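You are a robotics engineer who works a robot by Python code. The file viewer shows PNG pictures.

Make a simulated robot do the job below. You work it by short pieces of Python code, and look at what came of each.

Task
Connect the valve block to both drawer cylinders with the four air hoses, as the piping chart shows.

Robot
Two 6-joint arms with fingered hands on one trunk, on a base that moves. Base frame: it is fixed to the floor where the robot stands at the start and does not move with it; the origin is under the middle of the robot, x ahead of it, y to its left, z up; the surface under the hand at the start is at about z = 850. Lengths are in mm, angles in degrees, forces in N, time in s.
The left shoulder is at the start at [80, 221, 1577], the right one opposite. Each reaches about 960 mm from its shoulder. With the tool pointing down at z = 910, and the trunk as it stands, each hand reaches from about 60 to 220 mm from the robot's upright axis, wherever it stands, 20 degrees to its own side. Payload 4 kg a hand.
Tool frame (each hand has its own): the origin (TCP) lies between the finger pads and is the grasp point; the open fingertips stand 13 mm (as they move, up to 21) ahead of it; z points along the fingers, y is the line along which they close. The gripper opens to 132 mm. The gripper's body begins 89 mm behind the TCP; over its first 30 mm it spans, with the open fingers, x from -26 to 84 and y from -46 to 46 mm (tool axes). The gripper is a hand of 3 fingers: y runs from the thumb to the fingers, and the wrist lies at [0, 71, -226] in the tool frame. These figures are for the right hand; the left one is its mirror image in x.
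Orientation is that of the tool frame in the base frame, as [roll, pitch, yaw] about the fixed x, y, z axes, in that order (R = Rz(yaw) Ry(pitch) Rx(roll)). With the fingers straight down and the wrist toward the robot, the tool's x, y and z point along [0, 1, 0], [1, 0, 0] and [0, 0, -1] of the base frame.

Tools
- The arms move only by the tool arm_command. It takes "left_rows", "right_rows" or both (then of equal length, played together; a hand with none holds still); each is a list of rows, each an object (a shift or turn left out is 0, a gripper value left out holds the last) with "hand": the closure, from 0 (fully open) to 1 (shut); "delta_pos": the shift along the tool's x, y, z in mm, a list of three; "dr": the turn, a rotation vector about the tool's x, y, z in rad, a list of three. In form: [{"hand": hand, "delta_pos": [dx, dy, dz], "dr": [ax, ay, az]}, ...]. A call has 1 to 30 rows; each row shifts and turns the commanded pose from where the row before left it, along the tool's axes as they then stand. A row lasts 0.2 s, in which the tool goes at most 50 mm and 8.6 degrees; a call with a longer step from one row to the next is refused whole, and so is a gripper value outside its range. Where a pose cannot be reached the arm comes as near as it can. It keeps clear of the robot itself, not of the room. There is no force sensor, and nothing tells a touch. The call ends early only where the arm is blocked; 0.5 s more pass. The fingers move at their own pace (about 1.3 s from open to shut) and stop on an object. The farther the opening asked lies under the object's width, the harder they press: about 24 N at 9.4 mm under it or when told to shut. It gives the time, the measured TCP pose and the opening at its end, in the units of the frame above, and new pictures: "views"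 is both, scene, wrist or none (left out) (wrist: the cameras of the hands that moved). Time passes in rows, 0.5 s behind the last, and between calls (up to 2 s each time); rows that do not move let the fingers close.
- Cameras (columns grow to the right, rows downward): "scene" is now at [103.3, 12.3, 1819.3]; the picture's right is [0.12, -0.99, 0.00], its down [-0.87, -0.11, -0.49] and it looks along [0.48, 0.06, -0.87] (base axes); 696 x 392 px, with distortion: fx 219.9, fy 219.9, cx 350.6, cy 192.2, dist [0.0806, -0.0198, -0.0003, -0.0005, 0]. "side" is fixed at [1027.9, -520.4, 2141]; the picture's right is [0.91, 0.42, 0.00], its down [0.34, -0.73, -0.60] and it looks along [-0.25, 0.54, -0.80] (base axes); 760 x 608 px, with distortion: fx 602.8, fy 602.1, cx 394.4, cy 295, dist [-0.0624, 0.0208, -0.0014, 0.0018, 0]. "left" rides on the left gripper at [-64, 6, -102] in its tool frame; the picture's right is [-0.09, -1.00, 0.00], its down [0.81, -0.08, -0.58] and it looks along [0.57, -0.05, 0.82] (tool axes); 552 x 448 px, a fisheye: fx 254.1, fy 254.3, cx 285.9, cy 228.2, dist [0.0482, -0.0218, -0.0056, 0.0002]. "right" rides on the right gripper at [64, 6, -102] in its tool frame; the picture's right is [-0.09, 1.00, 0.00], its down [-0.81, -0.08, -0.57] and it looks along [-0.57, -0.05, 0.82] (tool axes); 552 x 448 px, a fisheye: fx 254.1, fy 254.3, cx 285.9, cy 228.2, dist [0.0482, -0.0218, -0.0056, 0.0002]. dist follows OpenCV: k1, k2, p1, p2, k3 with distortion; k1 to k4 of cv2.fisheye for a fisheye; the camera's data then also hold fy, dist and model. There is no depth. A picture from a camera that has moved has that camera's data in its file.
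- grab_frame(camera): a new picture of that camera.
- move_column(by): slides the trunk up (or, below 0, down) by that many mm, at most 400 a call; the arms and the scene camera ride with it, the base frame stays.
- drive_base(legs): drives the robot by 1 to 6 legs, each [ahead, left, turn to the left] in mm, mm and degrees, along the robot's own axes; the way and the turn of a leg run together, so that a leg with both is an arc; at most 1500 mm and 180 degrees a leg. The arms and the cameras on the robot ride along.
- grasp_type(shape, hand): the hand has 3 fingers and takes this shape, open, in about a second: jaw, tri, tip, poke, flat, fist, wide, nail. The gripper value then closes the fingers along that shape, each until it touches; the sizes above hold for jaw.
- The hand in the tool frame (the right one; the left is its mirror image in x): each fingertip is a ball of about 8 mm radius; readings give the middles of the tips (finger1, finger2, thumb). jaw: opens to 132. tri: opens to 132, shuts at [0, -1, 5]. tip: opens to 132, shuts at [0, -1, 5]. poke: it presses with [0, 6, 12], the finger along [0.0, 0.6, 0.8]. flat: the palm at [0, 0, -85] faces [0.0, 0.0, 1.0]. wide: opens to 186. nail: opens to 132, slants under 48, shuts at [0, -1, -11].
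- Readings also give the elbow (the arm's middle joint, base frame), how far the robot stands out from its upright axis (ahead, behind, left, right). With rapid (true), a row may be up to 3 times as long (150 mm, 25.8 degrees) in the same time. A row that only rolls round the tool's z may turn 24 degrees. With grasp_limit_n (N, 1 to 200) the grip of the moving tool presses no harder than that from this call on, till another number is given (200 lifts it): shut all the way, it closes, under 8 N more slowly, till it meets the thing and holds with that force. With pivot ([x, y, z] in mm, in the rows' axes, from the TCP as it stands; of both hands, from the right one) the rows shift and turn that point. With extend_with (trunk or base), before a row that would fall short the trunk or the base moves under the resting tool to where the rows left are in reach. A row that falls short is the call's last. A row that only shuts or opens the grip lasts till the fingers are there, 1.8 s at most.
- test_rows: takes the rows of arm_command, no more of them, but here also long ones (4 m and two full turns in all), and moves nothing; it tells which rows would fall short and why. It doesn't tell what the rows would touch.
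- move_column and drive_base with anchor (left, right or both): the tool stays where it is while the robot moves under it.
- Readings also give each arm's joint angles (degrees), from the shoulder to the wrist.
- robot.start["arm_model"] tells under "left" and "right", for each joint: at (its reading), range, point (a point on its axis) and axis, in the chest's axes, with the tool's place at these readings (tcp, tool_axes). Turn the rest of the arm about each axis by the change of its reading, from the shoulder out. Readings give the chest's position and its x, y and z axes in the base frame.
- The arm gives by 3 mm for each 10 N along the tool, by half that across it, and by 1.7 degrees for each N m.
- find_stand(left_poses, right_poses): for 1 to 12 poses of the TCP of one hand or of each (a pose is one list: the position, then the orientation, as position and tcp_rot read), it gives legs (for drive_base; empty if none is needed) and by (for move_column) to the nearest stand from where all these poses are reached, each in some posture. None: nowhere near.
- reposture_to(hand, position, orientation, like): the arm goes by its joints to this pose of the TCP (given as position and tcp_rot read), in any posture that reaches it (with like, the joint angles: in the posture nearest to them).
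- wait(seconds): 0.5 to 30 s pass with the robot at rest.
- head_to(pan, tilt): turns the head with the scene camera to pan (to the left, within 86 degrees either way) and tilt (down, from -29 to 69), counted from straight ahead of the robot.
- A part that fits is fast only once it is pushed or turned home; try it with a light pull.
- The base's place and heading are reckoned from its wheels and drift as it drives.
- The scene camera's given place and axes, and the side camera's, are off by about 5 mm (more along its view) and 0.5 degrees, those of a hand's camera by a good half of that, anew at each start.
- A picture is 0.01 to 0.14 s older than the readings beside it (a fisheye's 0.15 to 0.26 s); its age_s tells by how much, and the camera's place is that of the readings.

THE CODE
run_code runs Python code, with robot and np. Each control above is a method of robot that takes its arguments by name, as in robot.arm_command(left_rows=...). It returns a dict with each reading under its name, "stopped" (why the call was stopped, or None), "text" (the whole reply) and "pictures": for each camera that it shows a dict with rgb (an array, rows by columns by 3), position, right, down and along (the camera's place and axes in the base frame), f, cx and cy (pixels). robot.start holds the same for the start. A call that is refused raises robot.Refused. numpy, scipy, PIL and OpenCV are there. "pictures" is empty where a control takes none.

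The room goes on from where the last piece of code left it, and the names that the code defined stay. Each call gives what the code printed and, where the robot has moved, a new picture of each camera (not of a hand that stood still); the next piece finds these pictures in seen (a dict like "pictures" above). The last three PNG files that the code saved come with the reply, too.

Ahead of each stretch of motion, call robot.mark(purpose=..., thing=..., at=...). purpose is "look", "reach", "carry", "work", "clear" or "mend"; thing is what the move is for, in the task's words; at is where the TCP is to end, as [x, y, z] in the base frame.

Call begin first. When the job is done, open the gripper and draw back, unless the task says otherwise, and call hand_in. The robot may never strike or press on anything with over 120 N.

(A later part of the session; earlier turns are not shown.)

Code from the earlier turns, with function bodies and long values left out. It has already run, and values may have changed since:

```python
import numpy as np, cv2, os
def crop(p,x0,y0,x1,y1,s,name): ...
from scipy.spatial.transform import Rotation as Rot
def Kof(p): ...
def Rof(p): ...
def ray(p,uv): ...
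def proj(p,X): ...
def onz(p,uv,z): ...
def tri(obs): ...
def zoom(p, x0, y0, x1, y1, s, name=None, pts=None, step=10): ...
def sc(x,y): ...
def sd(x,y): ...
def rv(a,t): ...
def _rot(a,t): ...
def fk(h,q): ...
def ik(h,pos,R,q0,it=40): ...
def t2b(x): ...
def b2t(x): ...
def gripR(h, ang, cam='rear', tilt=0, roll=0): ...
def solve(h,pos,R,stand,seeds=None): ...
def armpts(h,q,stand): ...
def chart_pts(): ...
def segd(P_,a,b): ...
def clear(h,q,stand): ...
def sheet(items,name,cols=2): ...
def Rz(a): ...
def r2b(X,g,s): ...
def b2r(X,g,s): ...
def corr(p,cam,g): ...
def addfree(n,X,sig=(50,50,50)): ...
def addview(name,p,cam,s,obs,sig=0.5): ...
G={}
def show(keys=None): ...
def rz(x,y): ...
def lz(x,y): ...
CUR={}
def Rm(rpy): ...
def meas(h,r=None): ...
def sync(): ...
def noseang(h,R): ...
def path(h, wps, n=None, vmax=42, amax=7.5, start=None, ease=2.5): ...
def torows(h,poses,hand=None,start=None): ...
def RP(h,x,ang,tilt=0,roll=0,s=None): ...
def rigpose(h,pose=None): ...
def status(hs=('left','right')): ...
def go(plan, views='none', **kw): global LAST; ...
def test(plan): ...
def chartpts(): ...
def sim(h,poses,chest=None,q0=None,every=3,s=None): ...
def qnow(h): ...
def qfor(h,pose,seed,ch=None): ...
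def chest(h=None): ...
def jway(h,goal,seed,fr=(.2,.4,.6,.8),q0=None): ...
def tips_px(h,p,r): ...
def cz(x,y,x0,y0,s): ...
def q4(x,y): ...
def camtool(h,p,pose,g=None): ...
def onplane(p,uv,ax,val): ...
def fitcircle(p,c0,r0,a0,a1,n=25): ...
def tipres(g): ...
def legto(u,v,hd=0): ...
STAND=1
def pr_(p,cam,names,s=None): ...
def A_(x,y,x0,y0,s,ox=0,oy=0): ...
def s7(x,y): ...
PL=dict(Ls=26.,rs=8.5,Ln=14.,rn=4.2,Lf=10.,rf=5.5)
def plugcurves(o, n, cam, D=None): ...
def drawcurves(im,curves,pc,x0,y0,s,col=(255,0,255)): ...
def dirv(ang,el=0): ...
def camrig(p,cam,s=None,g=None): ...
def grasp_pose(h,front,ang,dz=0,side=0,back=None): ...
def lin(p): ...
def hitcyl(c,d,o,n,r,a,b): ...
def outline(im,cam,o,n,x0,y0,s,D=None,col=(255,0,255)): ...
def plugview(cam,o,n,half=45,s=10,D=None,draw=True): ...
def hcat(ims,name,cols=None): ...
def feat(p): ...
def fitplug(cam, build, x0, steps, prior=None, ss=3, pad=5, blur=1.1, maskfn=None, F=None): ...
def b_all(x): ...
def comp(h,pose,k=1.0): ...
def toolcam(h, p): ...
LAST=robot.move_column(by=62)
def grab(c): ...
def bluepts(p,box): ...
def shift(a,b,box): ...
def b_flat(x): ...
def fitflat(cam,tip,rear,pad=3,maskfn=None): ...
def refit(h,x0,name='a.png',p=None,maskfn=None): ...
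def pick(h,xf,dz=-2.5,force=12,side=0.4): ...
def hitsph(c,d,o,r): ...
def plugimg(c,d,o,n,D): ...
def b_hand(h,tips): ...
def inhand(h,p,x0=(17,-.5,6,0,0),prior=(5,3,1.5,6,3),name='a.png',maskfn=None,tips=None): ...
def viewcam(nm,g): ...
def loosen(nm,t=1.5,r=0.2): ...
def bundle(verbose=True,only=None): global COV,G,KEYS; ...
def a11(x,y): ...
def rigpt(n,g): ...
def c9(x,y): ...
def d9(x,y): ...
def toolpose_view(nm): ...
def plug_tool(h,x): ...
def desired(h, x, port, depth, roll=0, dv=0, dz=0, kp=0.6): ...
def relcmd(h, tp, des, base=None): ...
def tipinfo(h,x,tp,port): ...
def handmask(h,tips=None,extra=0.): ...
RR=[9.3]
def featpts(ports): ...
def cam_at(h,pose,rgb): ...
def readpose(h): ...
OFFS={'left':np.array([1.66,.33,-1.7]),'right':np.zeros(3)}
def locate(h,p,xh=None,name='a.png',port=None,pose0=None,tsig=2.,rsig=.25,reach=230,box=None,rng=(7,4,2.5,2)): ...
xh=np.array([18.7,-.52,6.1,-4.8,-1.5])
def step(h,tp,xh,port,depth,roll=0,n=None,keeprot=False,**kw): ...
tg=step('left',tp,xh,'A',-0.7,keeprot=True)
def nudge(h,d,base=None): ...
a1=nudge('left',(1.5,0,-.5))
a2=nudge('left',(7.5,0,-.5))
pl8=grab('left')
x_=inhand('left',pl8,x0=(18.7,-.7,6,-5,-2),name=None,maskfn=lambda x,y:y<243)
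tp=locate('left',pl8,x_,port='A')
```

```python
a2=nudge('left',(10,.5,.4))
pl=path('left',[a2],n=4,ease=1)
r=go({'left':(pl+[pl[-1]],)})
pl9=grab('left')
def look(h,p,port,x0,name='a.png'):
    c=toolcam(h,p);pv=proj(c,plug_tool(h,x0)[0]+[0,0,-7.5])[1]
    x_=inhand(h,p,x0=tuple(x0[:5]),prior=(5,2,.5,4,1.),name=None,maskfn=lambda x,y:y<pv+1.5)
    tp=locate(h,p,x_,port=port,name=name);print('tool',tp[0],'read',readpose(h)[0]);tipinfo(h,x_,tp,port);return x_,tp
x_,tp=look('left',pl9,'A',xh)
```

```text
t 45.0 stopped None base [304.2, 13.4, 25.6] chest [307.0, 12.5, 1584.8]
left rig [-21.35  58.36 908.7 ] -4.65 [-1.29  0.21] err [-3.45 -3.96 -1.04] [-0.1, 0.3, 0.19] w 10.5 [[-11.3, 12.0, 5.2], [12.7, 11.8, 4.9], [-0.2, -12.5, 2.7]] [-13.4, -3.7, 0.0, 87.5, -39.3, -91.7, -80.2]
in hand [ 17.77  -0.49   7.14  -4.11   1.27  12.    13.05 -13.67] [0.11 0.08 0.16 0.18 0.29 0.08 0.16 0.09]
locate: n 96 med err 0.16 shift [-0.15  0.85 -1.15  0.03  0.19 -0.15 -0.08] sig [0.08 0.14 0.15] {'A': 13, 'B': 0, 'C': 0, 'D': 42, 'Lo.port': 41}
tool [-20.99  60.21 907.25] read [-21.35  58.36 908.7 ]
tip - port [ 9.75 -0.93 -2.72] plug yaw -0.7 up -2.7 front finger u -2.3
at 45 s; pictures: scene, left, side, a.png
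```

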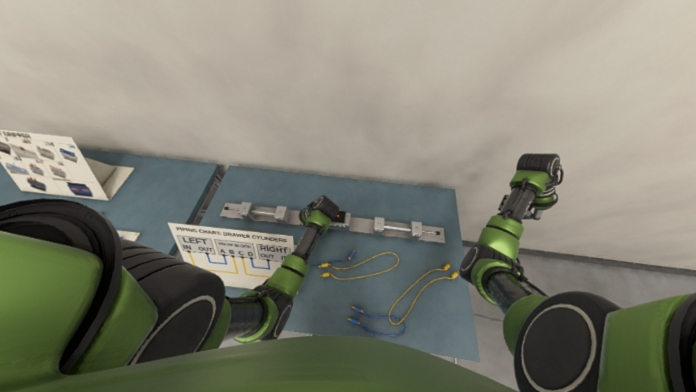

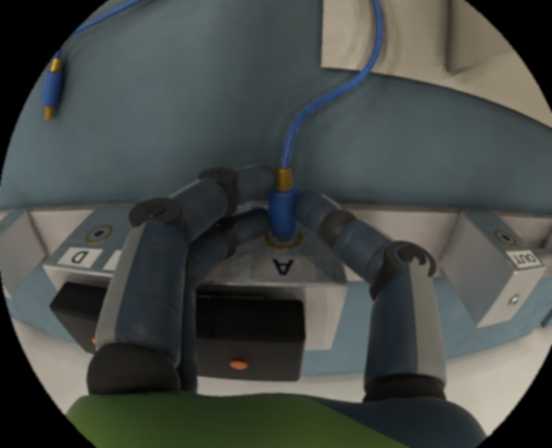

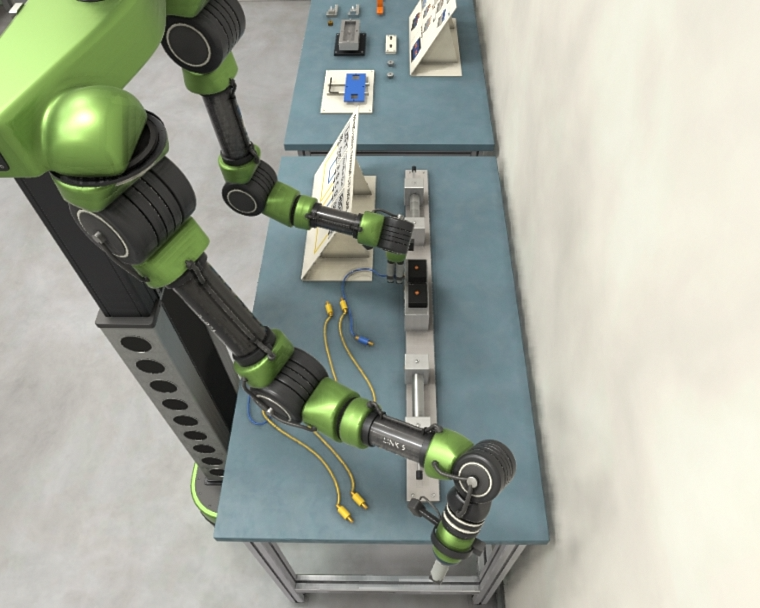

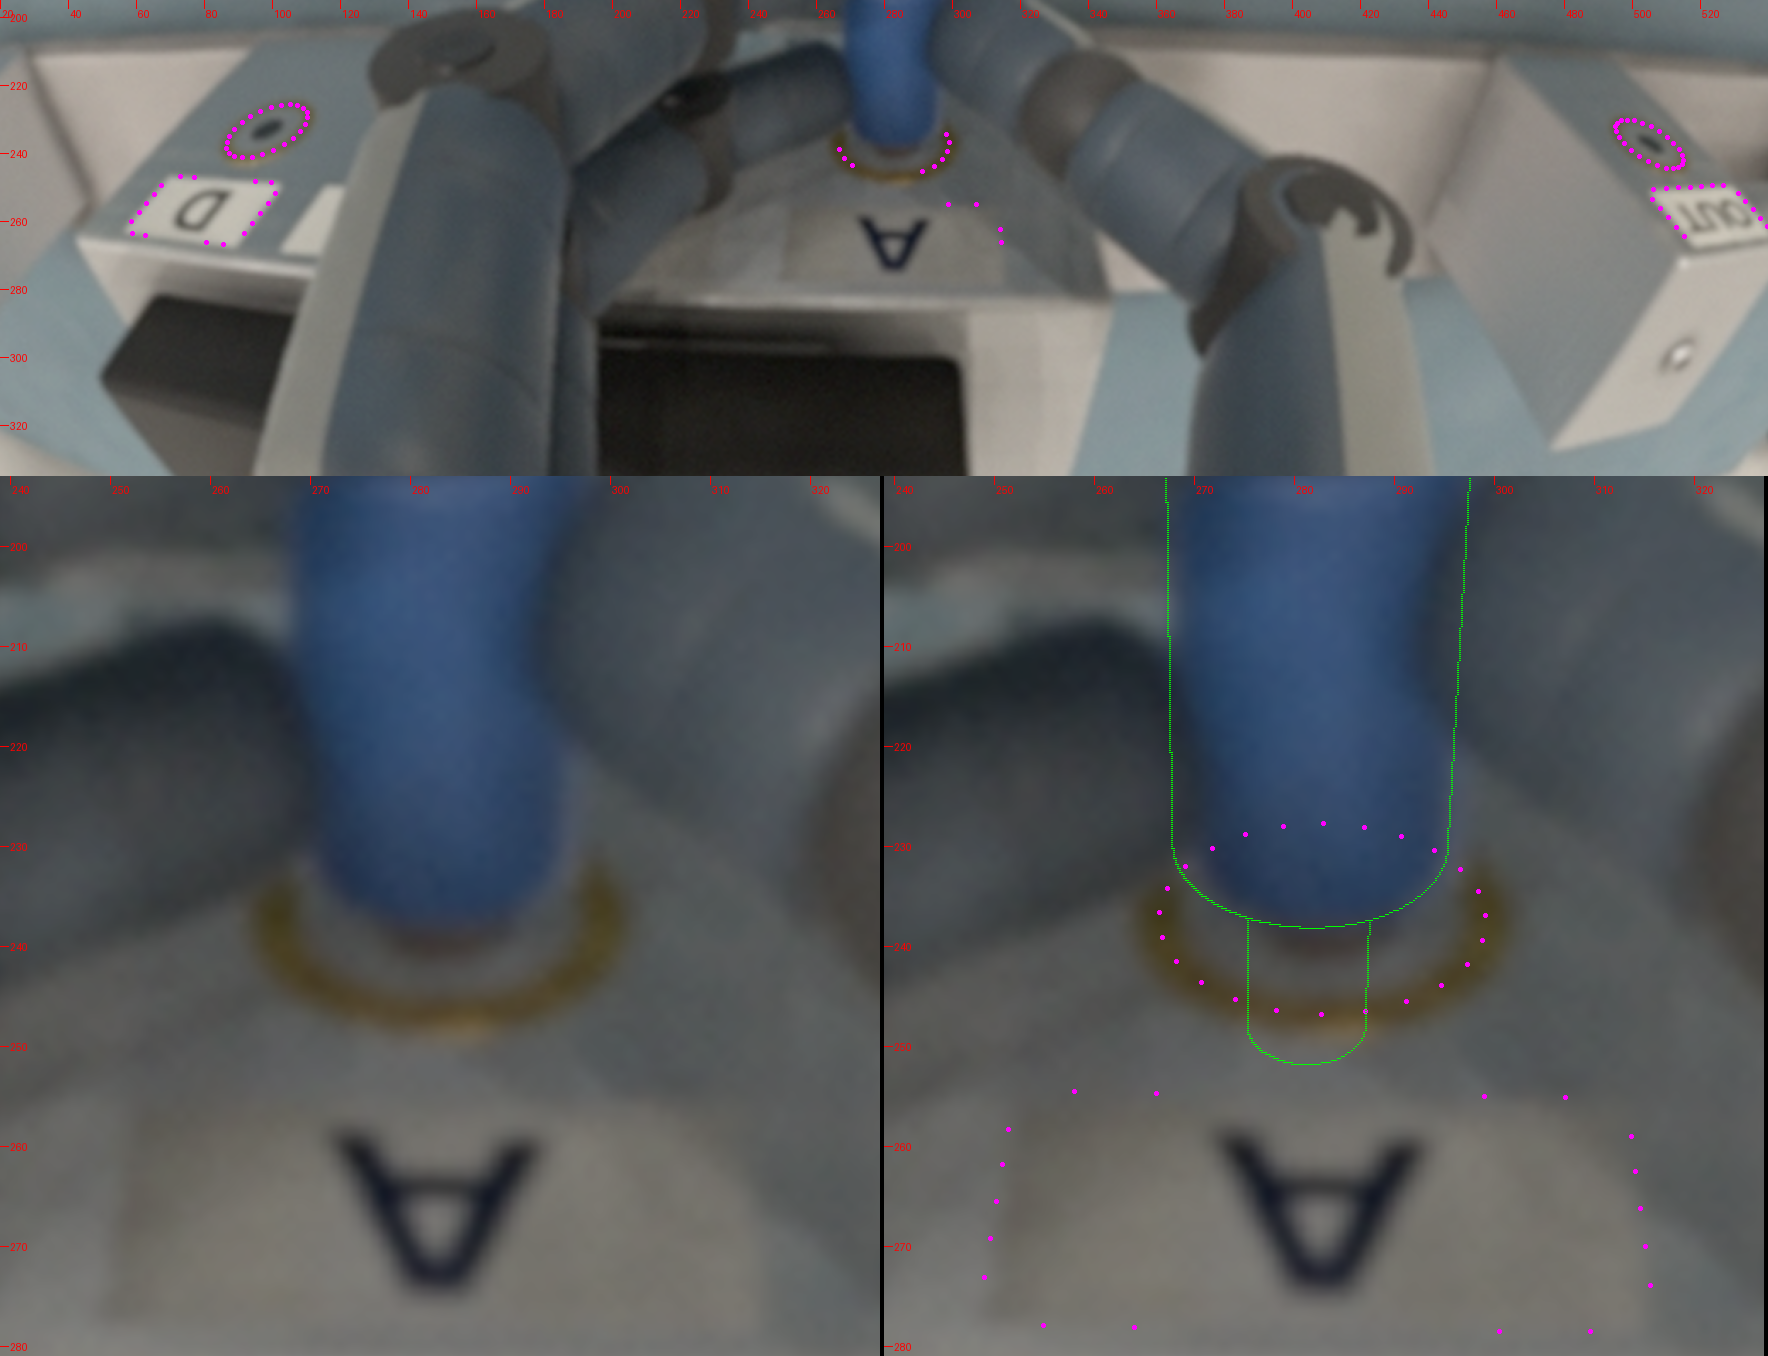

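```python
def gapfit(h,p,tp,port,name=None,g0=4):
    cam=cam_at(h,tp,p['rgb']);c=rigpt(port,G);tips=LAST[h+'_fingertips']
    occ=b_hand(h,tips)([17,0,6,0,0]+[t[1]+np.sign(t[1]) for t in tips])[2]['occ'];occ=[(tp[0]+tp[1]@t,tp[1]@a,r) for t,a,r in occ]
    def b(x):
        n=dirv(x[2],x[3]);return c+[0,x[1],0]-n*x[0],n,dict(PL,Ln=max(x[0],.01),occ=occ)
    x,sg=fitplug(cam,b,[g0,0,0,0],[.3,.3,1,1],prior=[10,.5,3,1.5],pad=3)
    print('gap %.2f dv %.2f yaw %.1f up %.1f'%tuple(x),sg)
    if name:
        o,n,Dd=b(x);br=dict(cam,rgb=np.clip(255*(np.asarray(p['rgb'])/255)**.7,0,255));hcat([plugview(br,o,n,half=55,s=8,draw=False),plugview(br,o,n,half=55,s=8,D=Dd)],name)
    return x
gapfit('left',pl9,tp,'A','a.png')
zoom(seen['side'],365,250,425,300,20,'b.png')
```

```text
gap 3.48 dv -0.90 yaw -1.1 up 0.8 [0.08 0.1  0.21 0.32]
at 45 s; pictures: a.png, b.png
```

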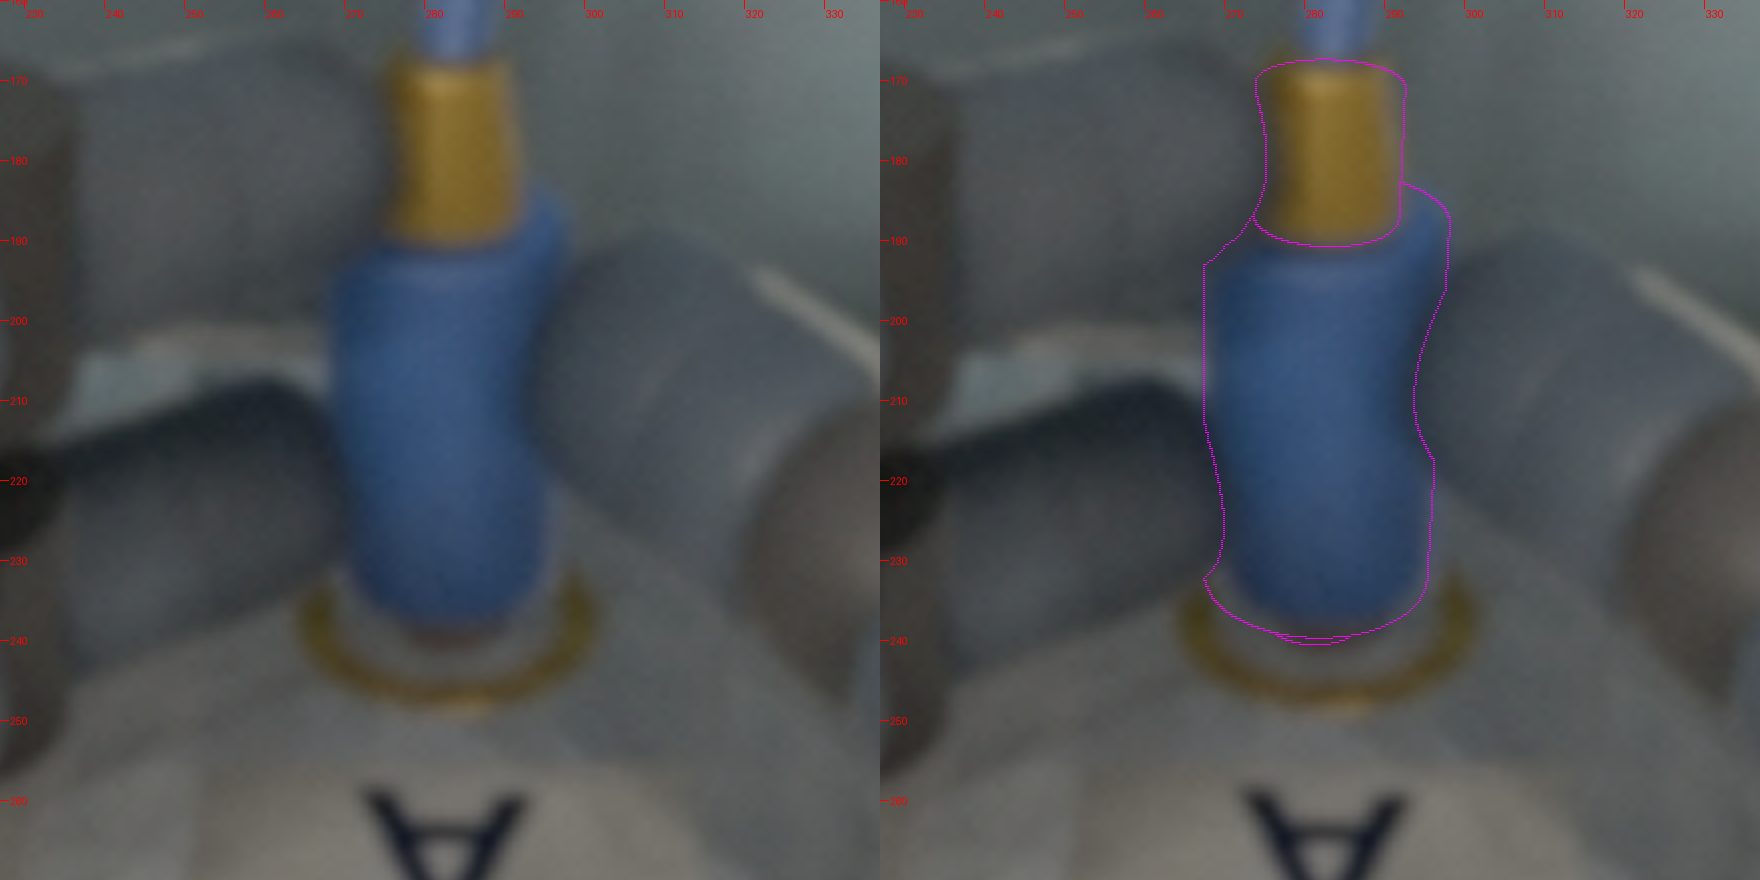

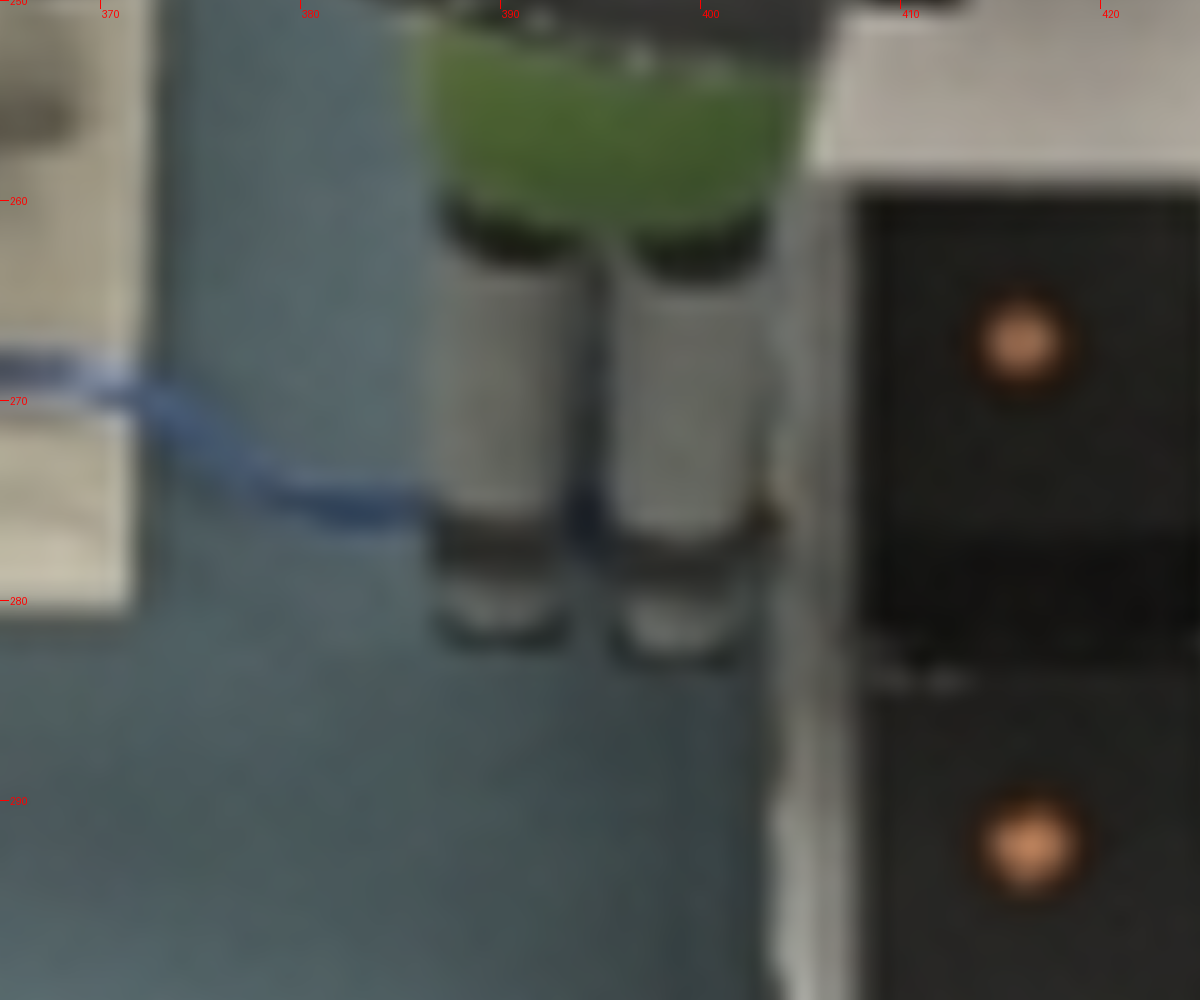

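```python
a2=nudge('left',(5,.8,0))
pl=path('left',[a2],n=3,ease=1)
r=go({'left':([CUR['left']]+pl+[pl[-1]],1.0)},grasp_limit_n=22)
pl10=grab('left')
x_,tp=look('left',pl10,'A',x_,name='b.png');gapfit('left',pl10,tp,'A','a.png',g0=2)
```

```text
t 46.3 stopped None base [304.3, 13.5, 25.6] chest [307.0, 12.4, 1584.8]
left rig [-17.37  60.46 907.6 ] -4.85 [-1.09  0.19] err [-4.92 -3.22 -2.14] [-0.03, 0.11, -0.01] w 10.5 [[-12.0, 10.9, 5.2], [12.7, 11.8, 4.9], [-0.2, -12.0, 2.6]] [-13.1, -3.1, 0.0, 86.8, -39.3, -91.4, -80.4]
in hand [ 17.63   0.24   6.87  -3.06   1.12  11.62  13.06 -12.64] [0.12 0.08 0.15 0.19 0.29 0.1  0.17 0.1 ]
locate: n 104 med err 0.22 shift [ 0.96 -0.7  -0.66  0.06  0.64  0.   -0.1 ] sig [0.08 0.1  0.15] {'A': 16, 'B': 0, 'C': 6, 'D': 41, 'Lo.port': 41}
tool [-15.91  60.76 906.64] read [-17.37  60.46 907.6 ]
tip - port [14.6  -1.35 -3.16] plug yaw -1.8 up -2.9 front finger u 2.8
gap -1.51 dv -0.69 yaw -1.5 up 2.2 [0.1  0.09 0.26 0.42]
at 46 s; pictures: scene, left, side, b.png, a.png
```

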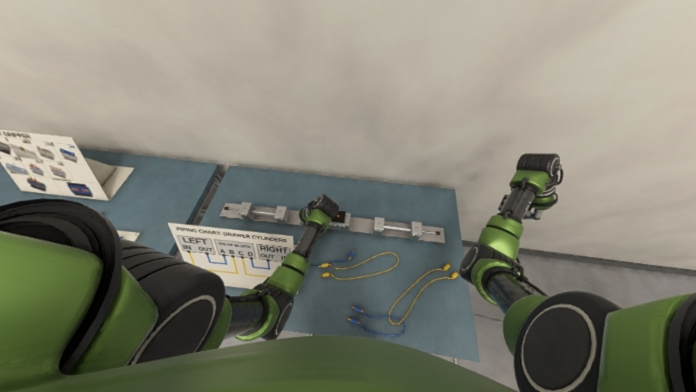

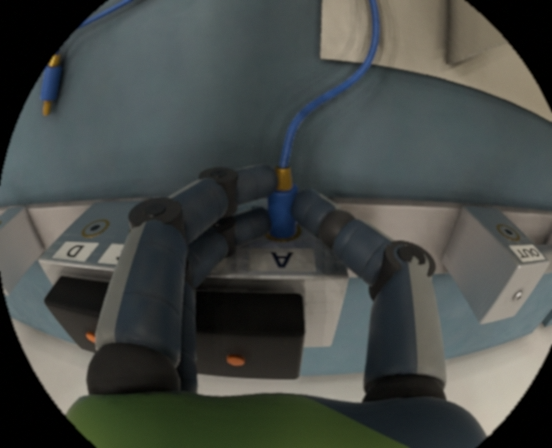

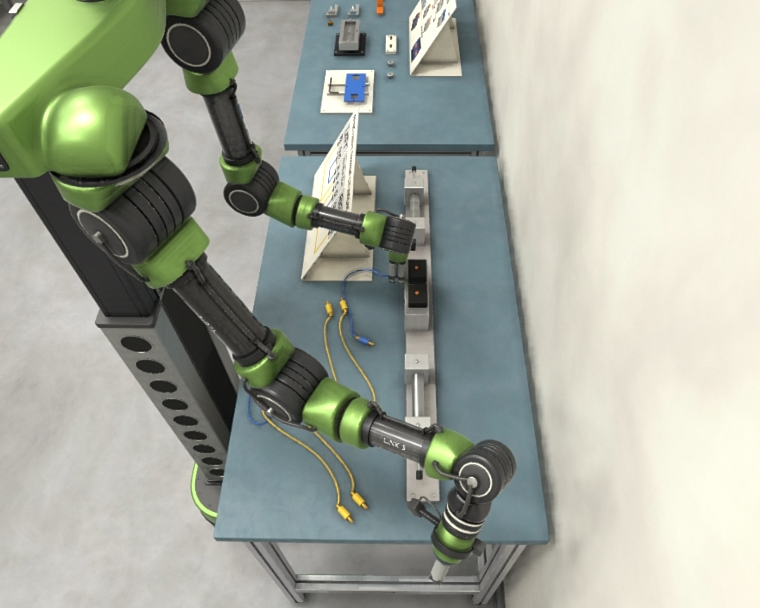

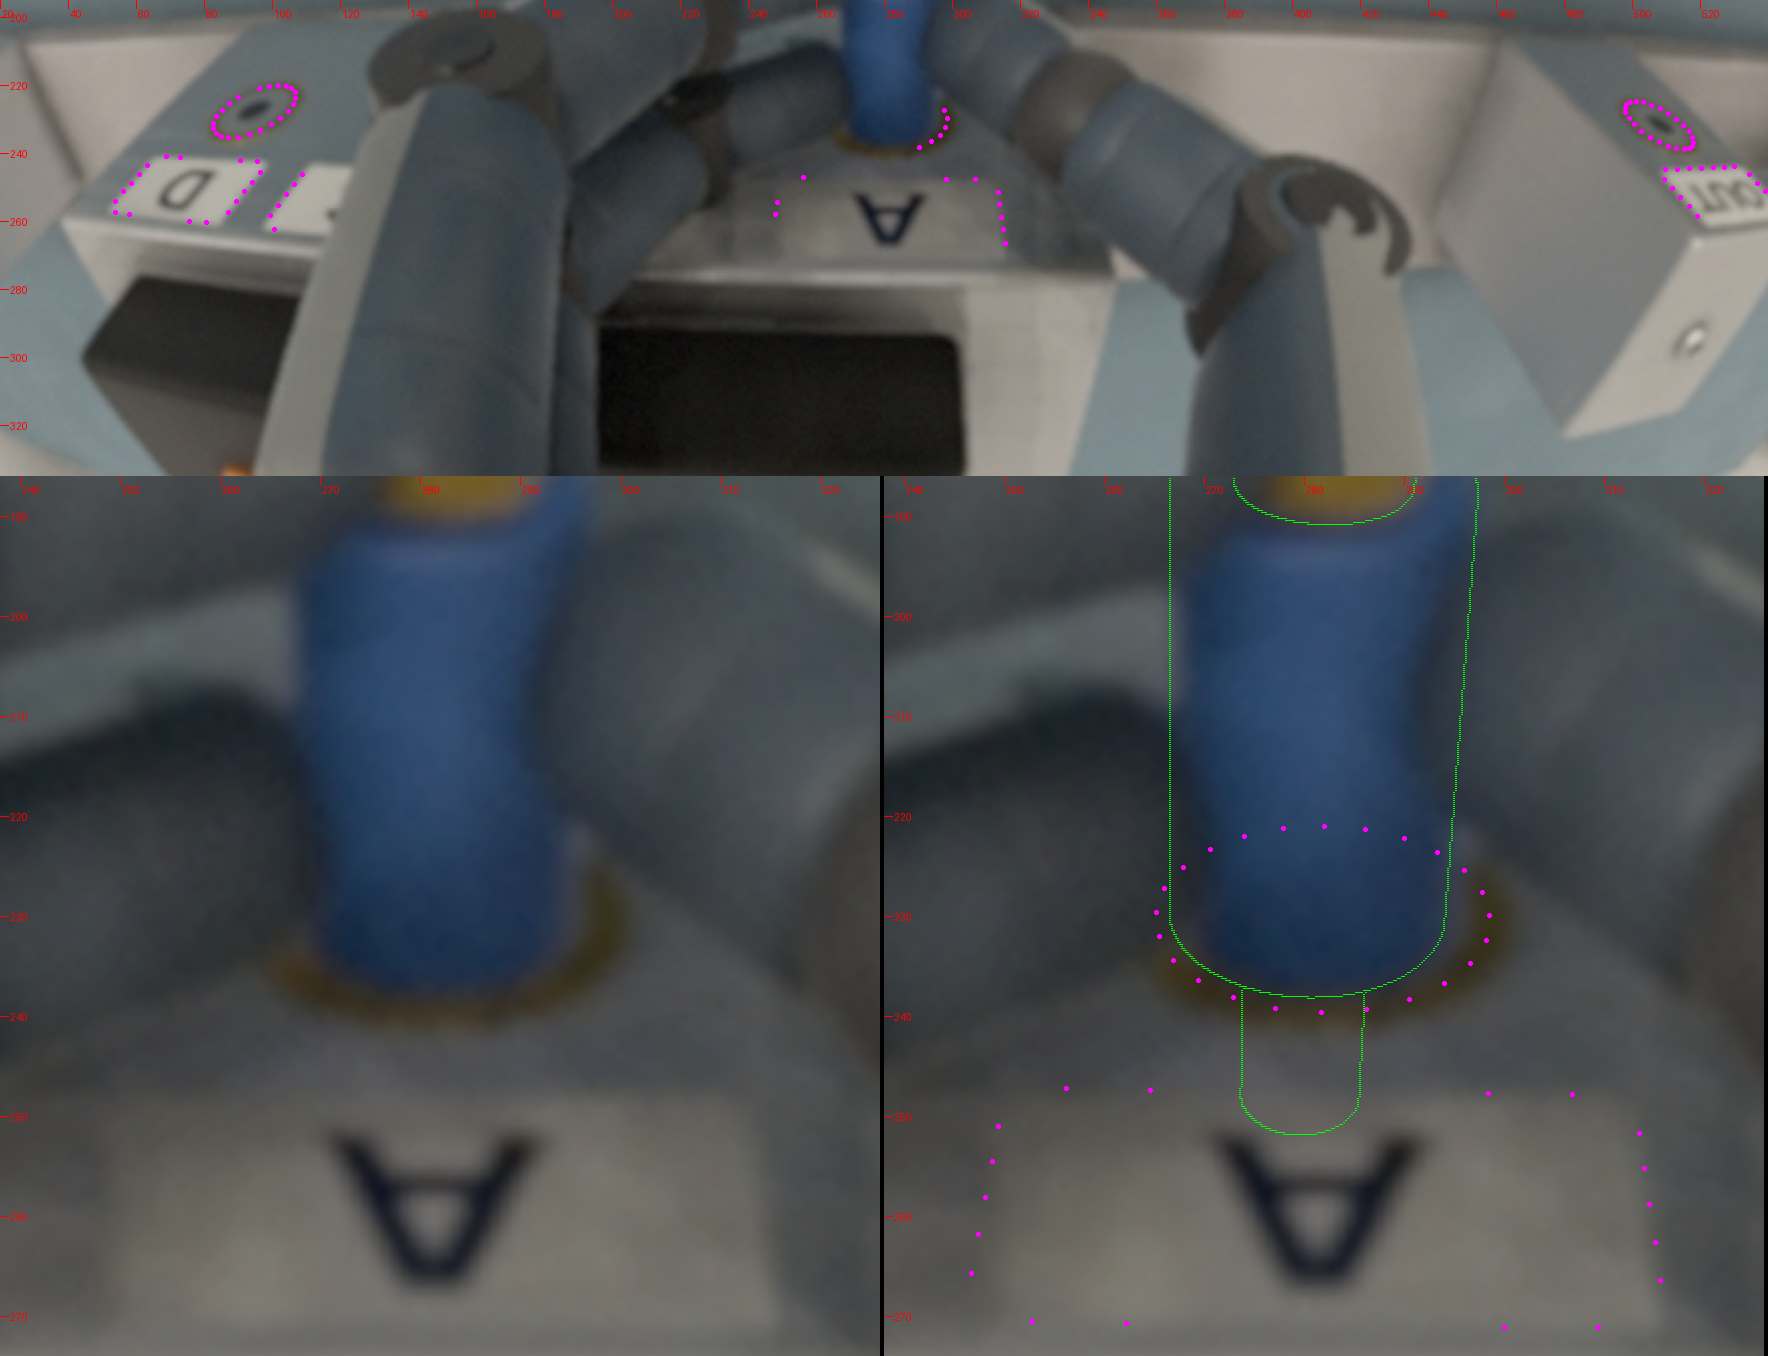

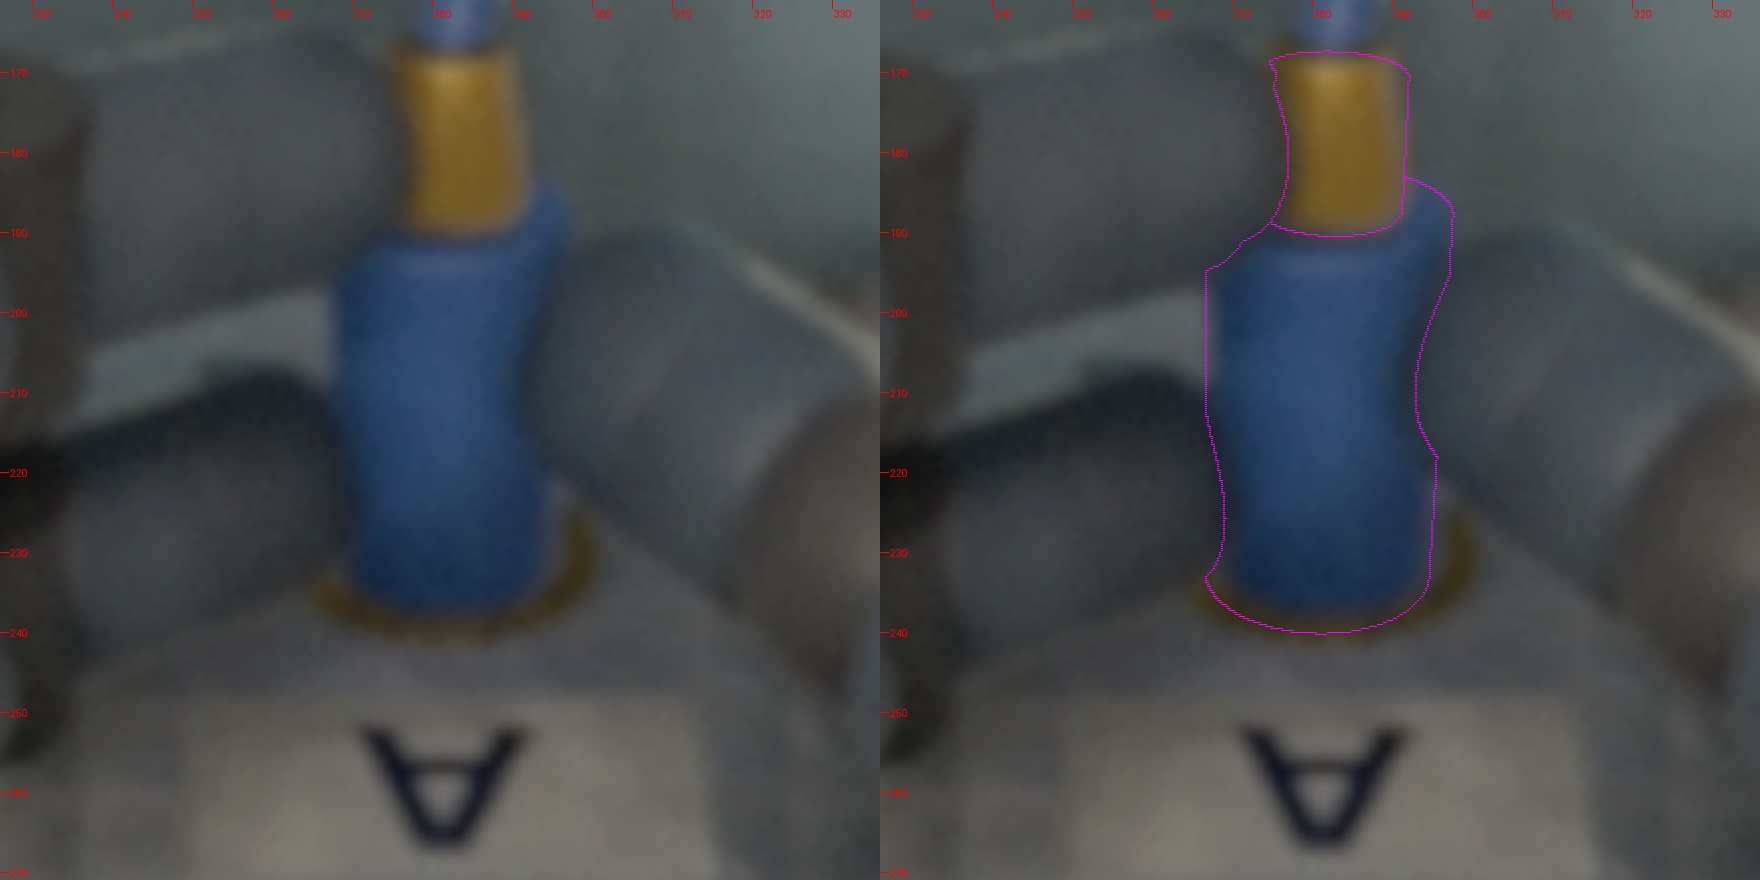

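```python
def rimgap(h,p,tp,port):
    # where the sleeve's front rim (top) appears against the face: height above the port's middle, in mm
    cam=cam_at(h,tp,p['rgb']);c=rigpt(port,G);w=cam['position']-c;w[0]=0;w/=np.linalg.norm(w)
    ss=np.arange(-6,12,.1);uv=proj(cam,c+ss[:,None]*w);F=cv2.GaussianBlur(feat(p)[...,0],(0,0),.5)
    v=np.mean([cv2.remap(F,(uv[:,0]+d).astype(np.float32)[None],uv[:,1].astype(np.float32)[None],cv2.INTER_CUBIC)[0] for d in(-2,-1,0,1,2)],0)
    d=np.abs(v[10:]-v[:-10]);return ss[5:-5][d.argmax()]
print('rim before',rimgap('left',pl10,tp,'A'));tp10=tp
a2=nudge('left',(3,0,0))
r=go({'left':(path('left',[a2],n=2,ease=1)+[a2],)})
pl11=grab('left')
x_,tp=look('left',pl11,'A',x_,name='b.png');print('rim',rimgap('left',pl11,tp,'A'))
```

```text
rim before 7.0999999999999535
t 47.1 stopped None base [304.2, 13.5, 25.6] chest [306.1, 11.9, 1585.5]
left rig [-17.05  60.42 907.5 ] -4.85 [-1.4   0.02] err [-7.33 -4.4  -2.24] [-0.32, 0.32, -0.01] w 10.5 [[-12.0, 10.9, 5.2], [12.7, 11.8, 4.9], [-0.2, -12.0, 2.6]] [-13.1, -2.7, 0.0, 86.3, -39.3, -91.4, -80.6]
in hand [ 17.43   0.33   6.69  -2.97   0.9   11.59  12.74 -12.59] [0.11 0.08 0.14 0.19 0.32 0.1  0.16 0.1 ]
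locate: n 105 med err 0.23 shift [ 0.85 -0.7  -0.5   0.23  0.38 -0.11 -0.08] sig [0.08 0.11 0.15] {'A': 17, 'B': 0, 'C': 6, 'D': 41, 'Lo.port': 41}
tool [-15.7   60.72 906.7 ] read [-17.05  60.42 907.5 ]
tip - port [14.6  -1.55 -2.89] plug yaw -2.0 up -2.7 front finger u 2.9
rim 7.899999999999951
at 47 s; pictures: scene, side, b.png
```

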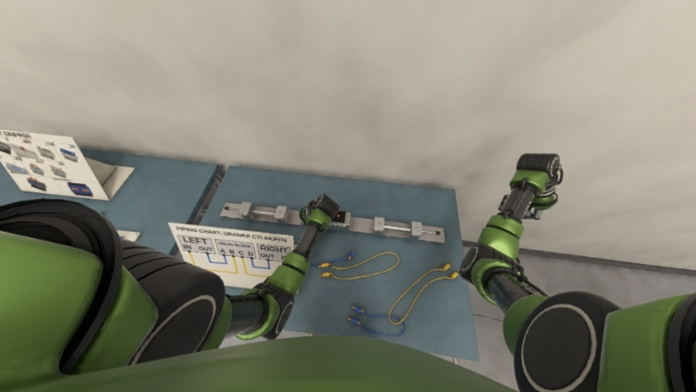

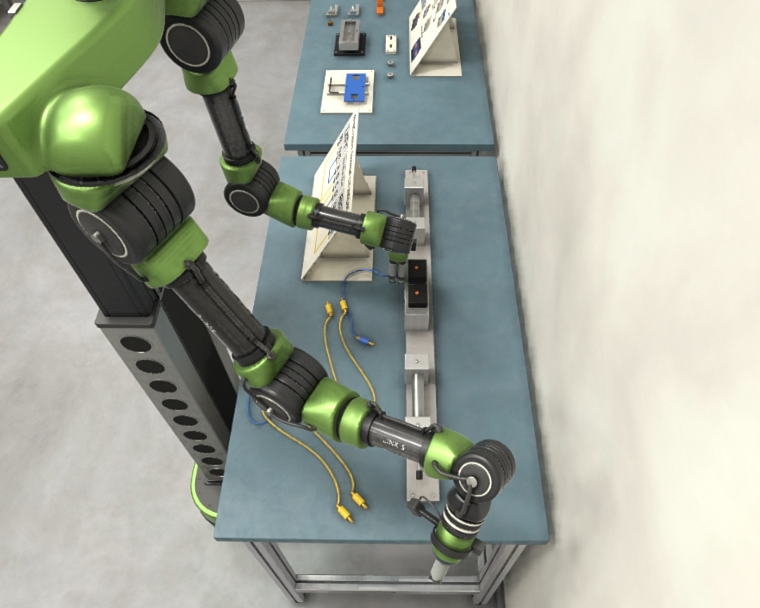

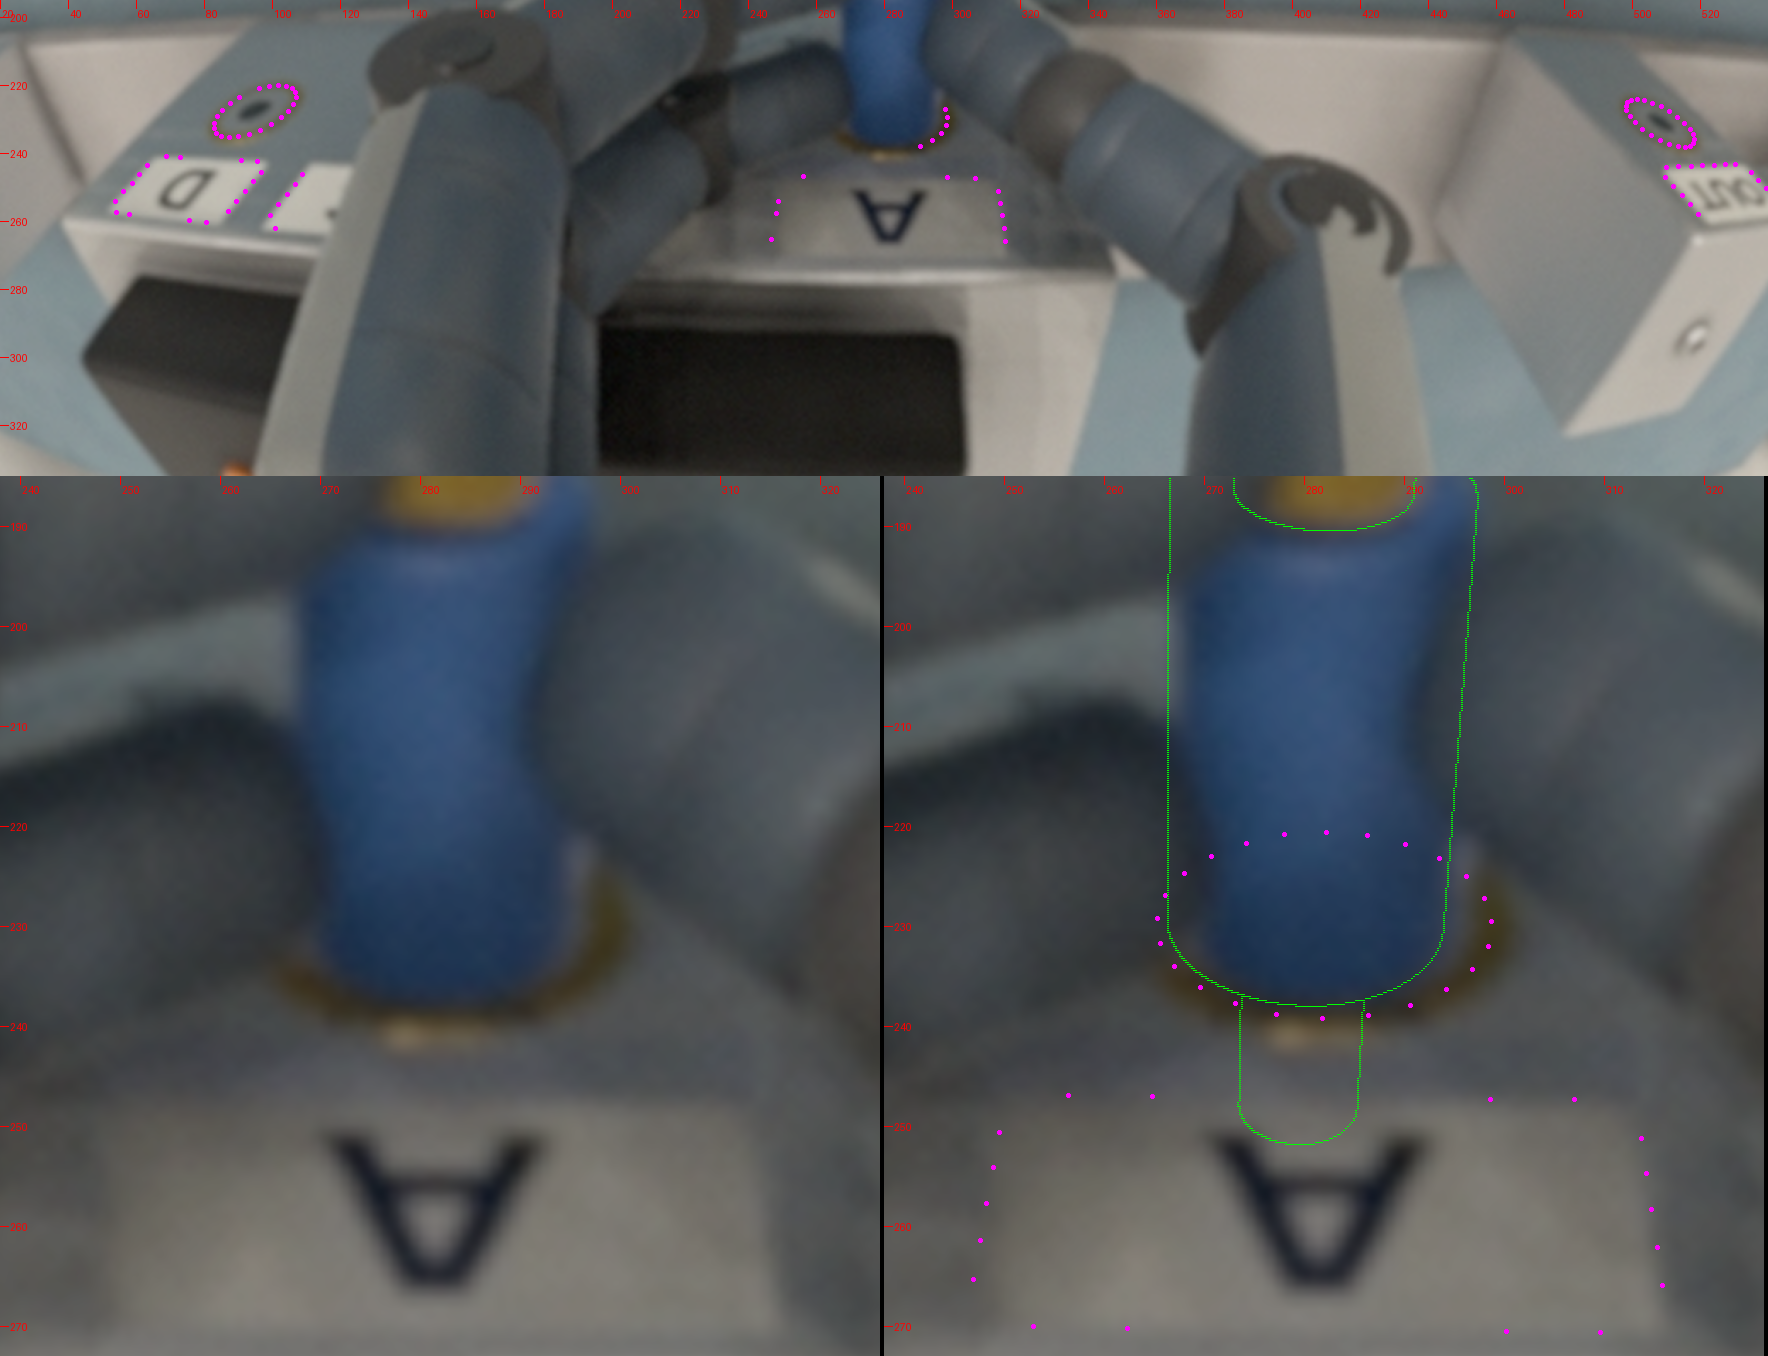

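```python
a2=nudge('left',(-12,0,0))
r=go({'left':(path('left',[a2],n=4,ease=1),)},grasp_limit_n=14)
pl12=grab('left')
x_,tp=look('left',pl12,'A',x_,name=None);print('rim',rimgap('left',pl12,tp,'A'))
def br(p,g=.65): return dict(p,rgb=np.clip(255*(np.asarray(p['rgb'])/255)**g,0,255))
hcat([zoom(br(p),255,205,315,265,10) for p in(pl10,pl11,pl12)],'a.png')
```

```text
t 48.5 stopped None base [304.5, 13.6, 25.5] chest [309.9, 13.1, 1584.7]
left rig [-19.08  59.17 908.  ] -4.75 [-0.6   0.05] err [ 2.21 -1.27 -1.74] [0.05, -0.39, 0.09] w 9.8 [[-12.0, 10.9, 5.2], [12.7, 11.8, 4.9], [0.1, -12.7, 2.8]] [-13.5, -3.9, 0.0, 87.9, -39.4, -91.3, -79.7]
in hand [ 18.17  -0.18   7.21  -3.45   1.2   11.77  13.22 -13.01] [0.12 0.09 0.16 0.2  0.33 0.09 0.16 0.1 ]
locate: n 99 med err 0.23 shift [ 1.98  0.17 -0.68  0.17  0.49 -0.08 -0.07] sig [0.08 0.12 0.15] {'A': 12, 'B': 0, 'C': 5, 'D': 41, 'Lo.port': 41}
tool [-16.6   60.34 907.02] read [-19.08  59.17 908.  ]
tip - port [14.56 -1.3  -2.8 ] plug yaw -1.4 up -2.3 front finger u 2.1
rim 7.499999999999952
at 48 s; pictures: scene, side, a.png
```

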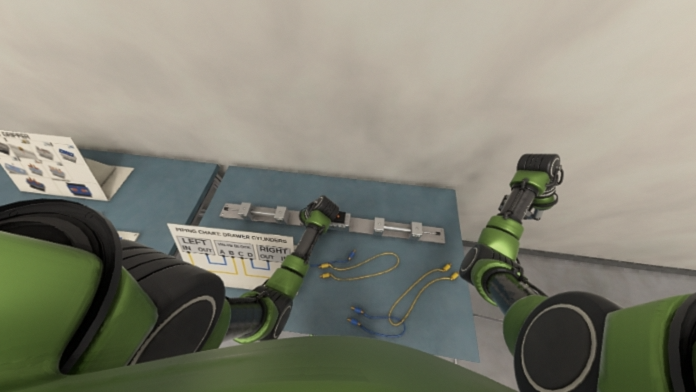

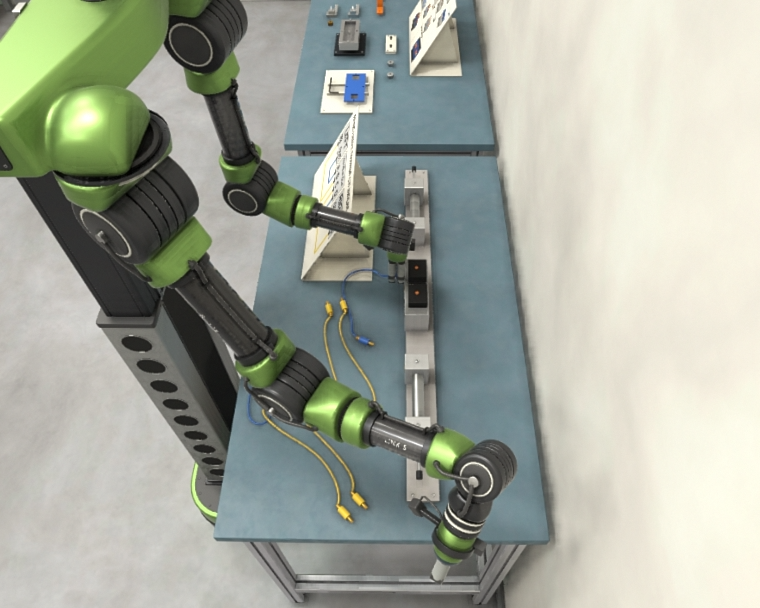

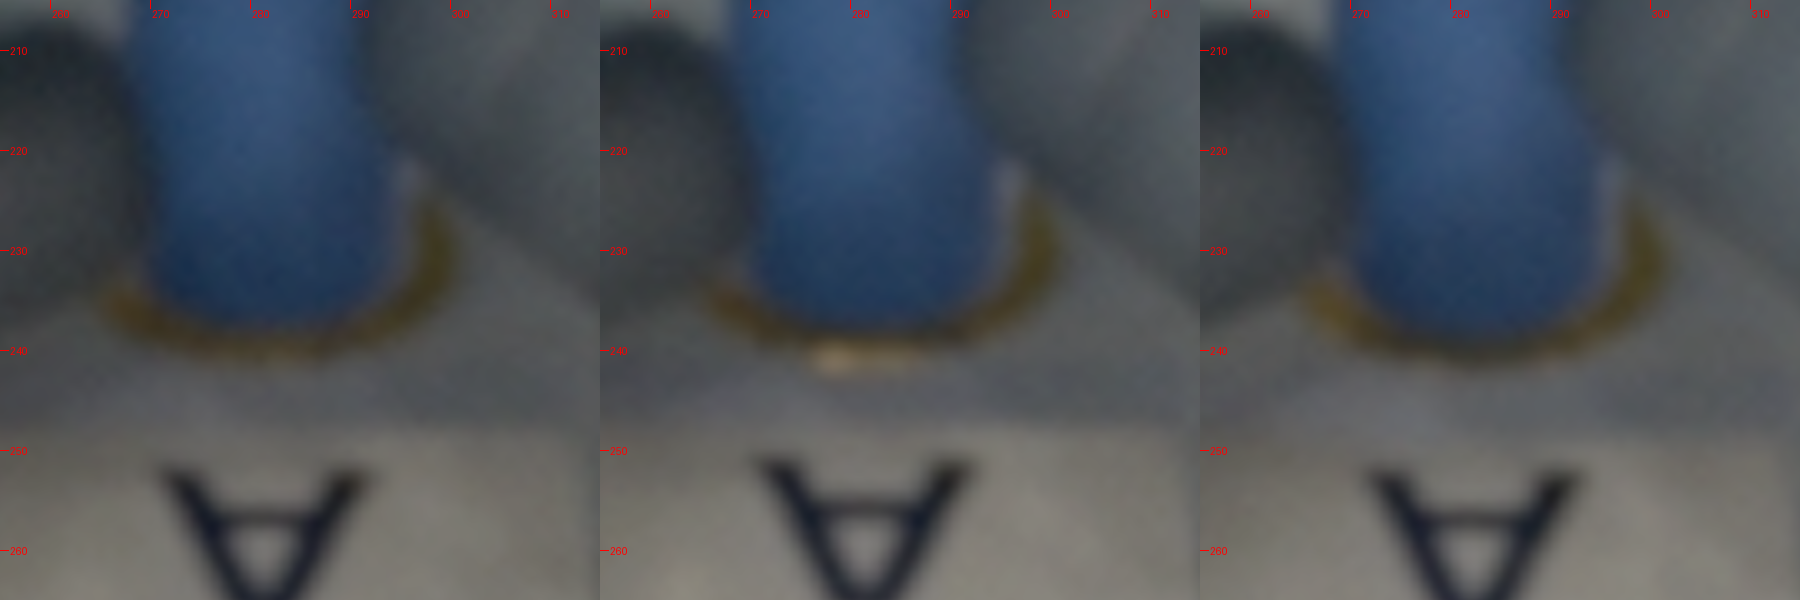

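```python
a2=nudge('left',(-4,0,0))
r=go({'left':(path('left',[a2],n=2,ease=1),)})
pl13=grab('left')
x_,tp=look('left',pl13,'A',x_,name=None);print('rim',rimgap('left',pl13,tp,'A'))
hcat([zoom(br(p),255,160,315,265,8) for p in(pl11,pl12,pl13)],'a.png')
c=camrig(pl13,'left');xb=fitflat(cam_at('left',tp,pl13['rgb']),(46,116),(57,57));print('free plug by hand cam',xb)
ps=grab('side');s_=camrig(ps,'side',0);xs=fitflat(s_,(375,344.5),(356,338));print('by side',xs)
hcat([plugview(cam_at('left',tp,pl13['rgb']),*b_flat(xb)[:2],half=45,s=8),plugview(s_,*b_flat(xs)[:2],half=45,s=8)],'b.png')
```

```text
t 49.5 stopped None base [304.2, 13.4, 25.6] chest [309.1, 11.7, 1585.1]
left rig [-22.75  58.91 910.6 ] -4.65 [-0.39  0.13] err [ 2.62 -1.35  0.86] [0.22, -0.54, 0.19] w 8.5 [[-11.5, 8.1, 4.8], [12.6, 11.3, 4.7], [-0.2, -7.6, 2.5]] [-13.5, -4.6, 0.0, 88.9, -39.4, -91.5, -79.8]
in hand [ 19.99   0.15   7.77  -3.65  -1.02   9.39  12.04 -10.34] [0.15 0.11 0.2  0.27 0.47 0.07 0.16 0.1 ]
locate: n 92 med err 0.24 shift [ 2.76  0.8  -1.85  0.05  0.39 -0.18 -0.08] sig [0.09 0.23 0.17] {'A': 5, 'B': 0, 'C': 4, 'D': 42, 'Lo.port': 41}
tool [-19.49  60.72 908.45] read [-22.75  58.91 910.6 ]
tip - port [13.51 -1.37 -1.28] plug yaw -1.2 up 0.2 front finger u -0.7
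rim 6.099999999999957
free plug by hand cam [ -88.85 -120.29  -25.65]
by side [ -89.4  -121.35  -25.36]
at 49 s; pictures: scene, left, side, a.png, b.png
```

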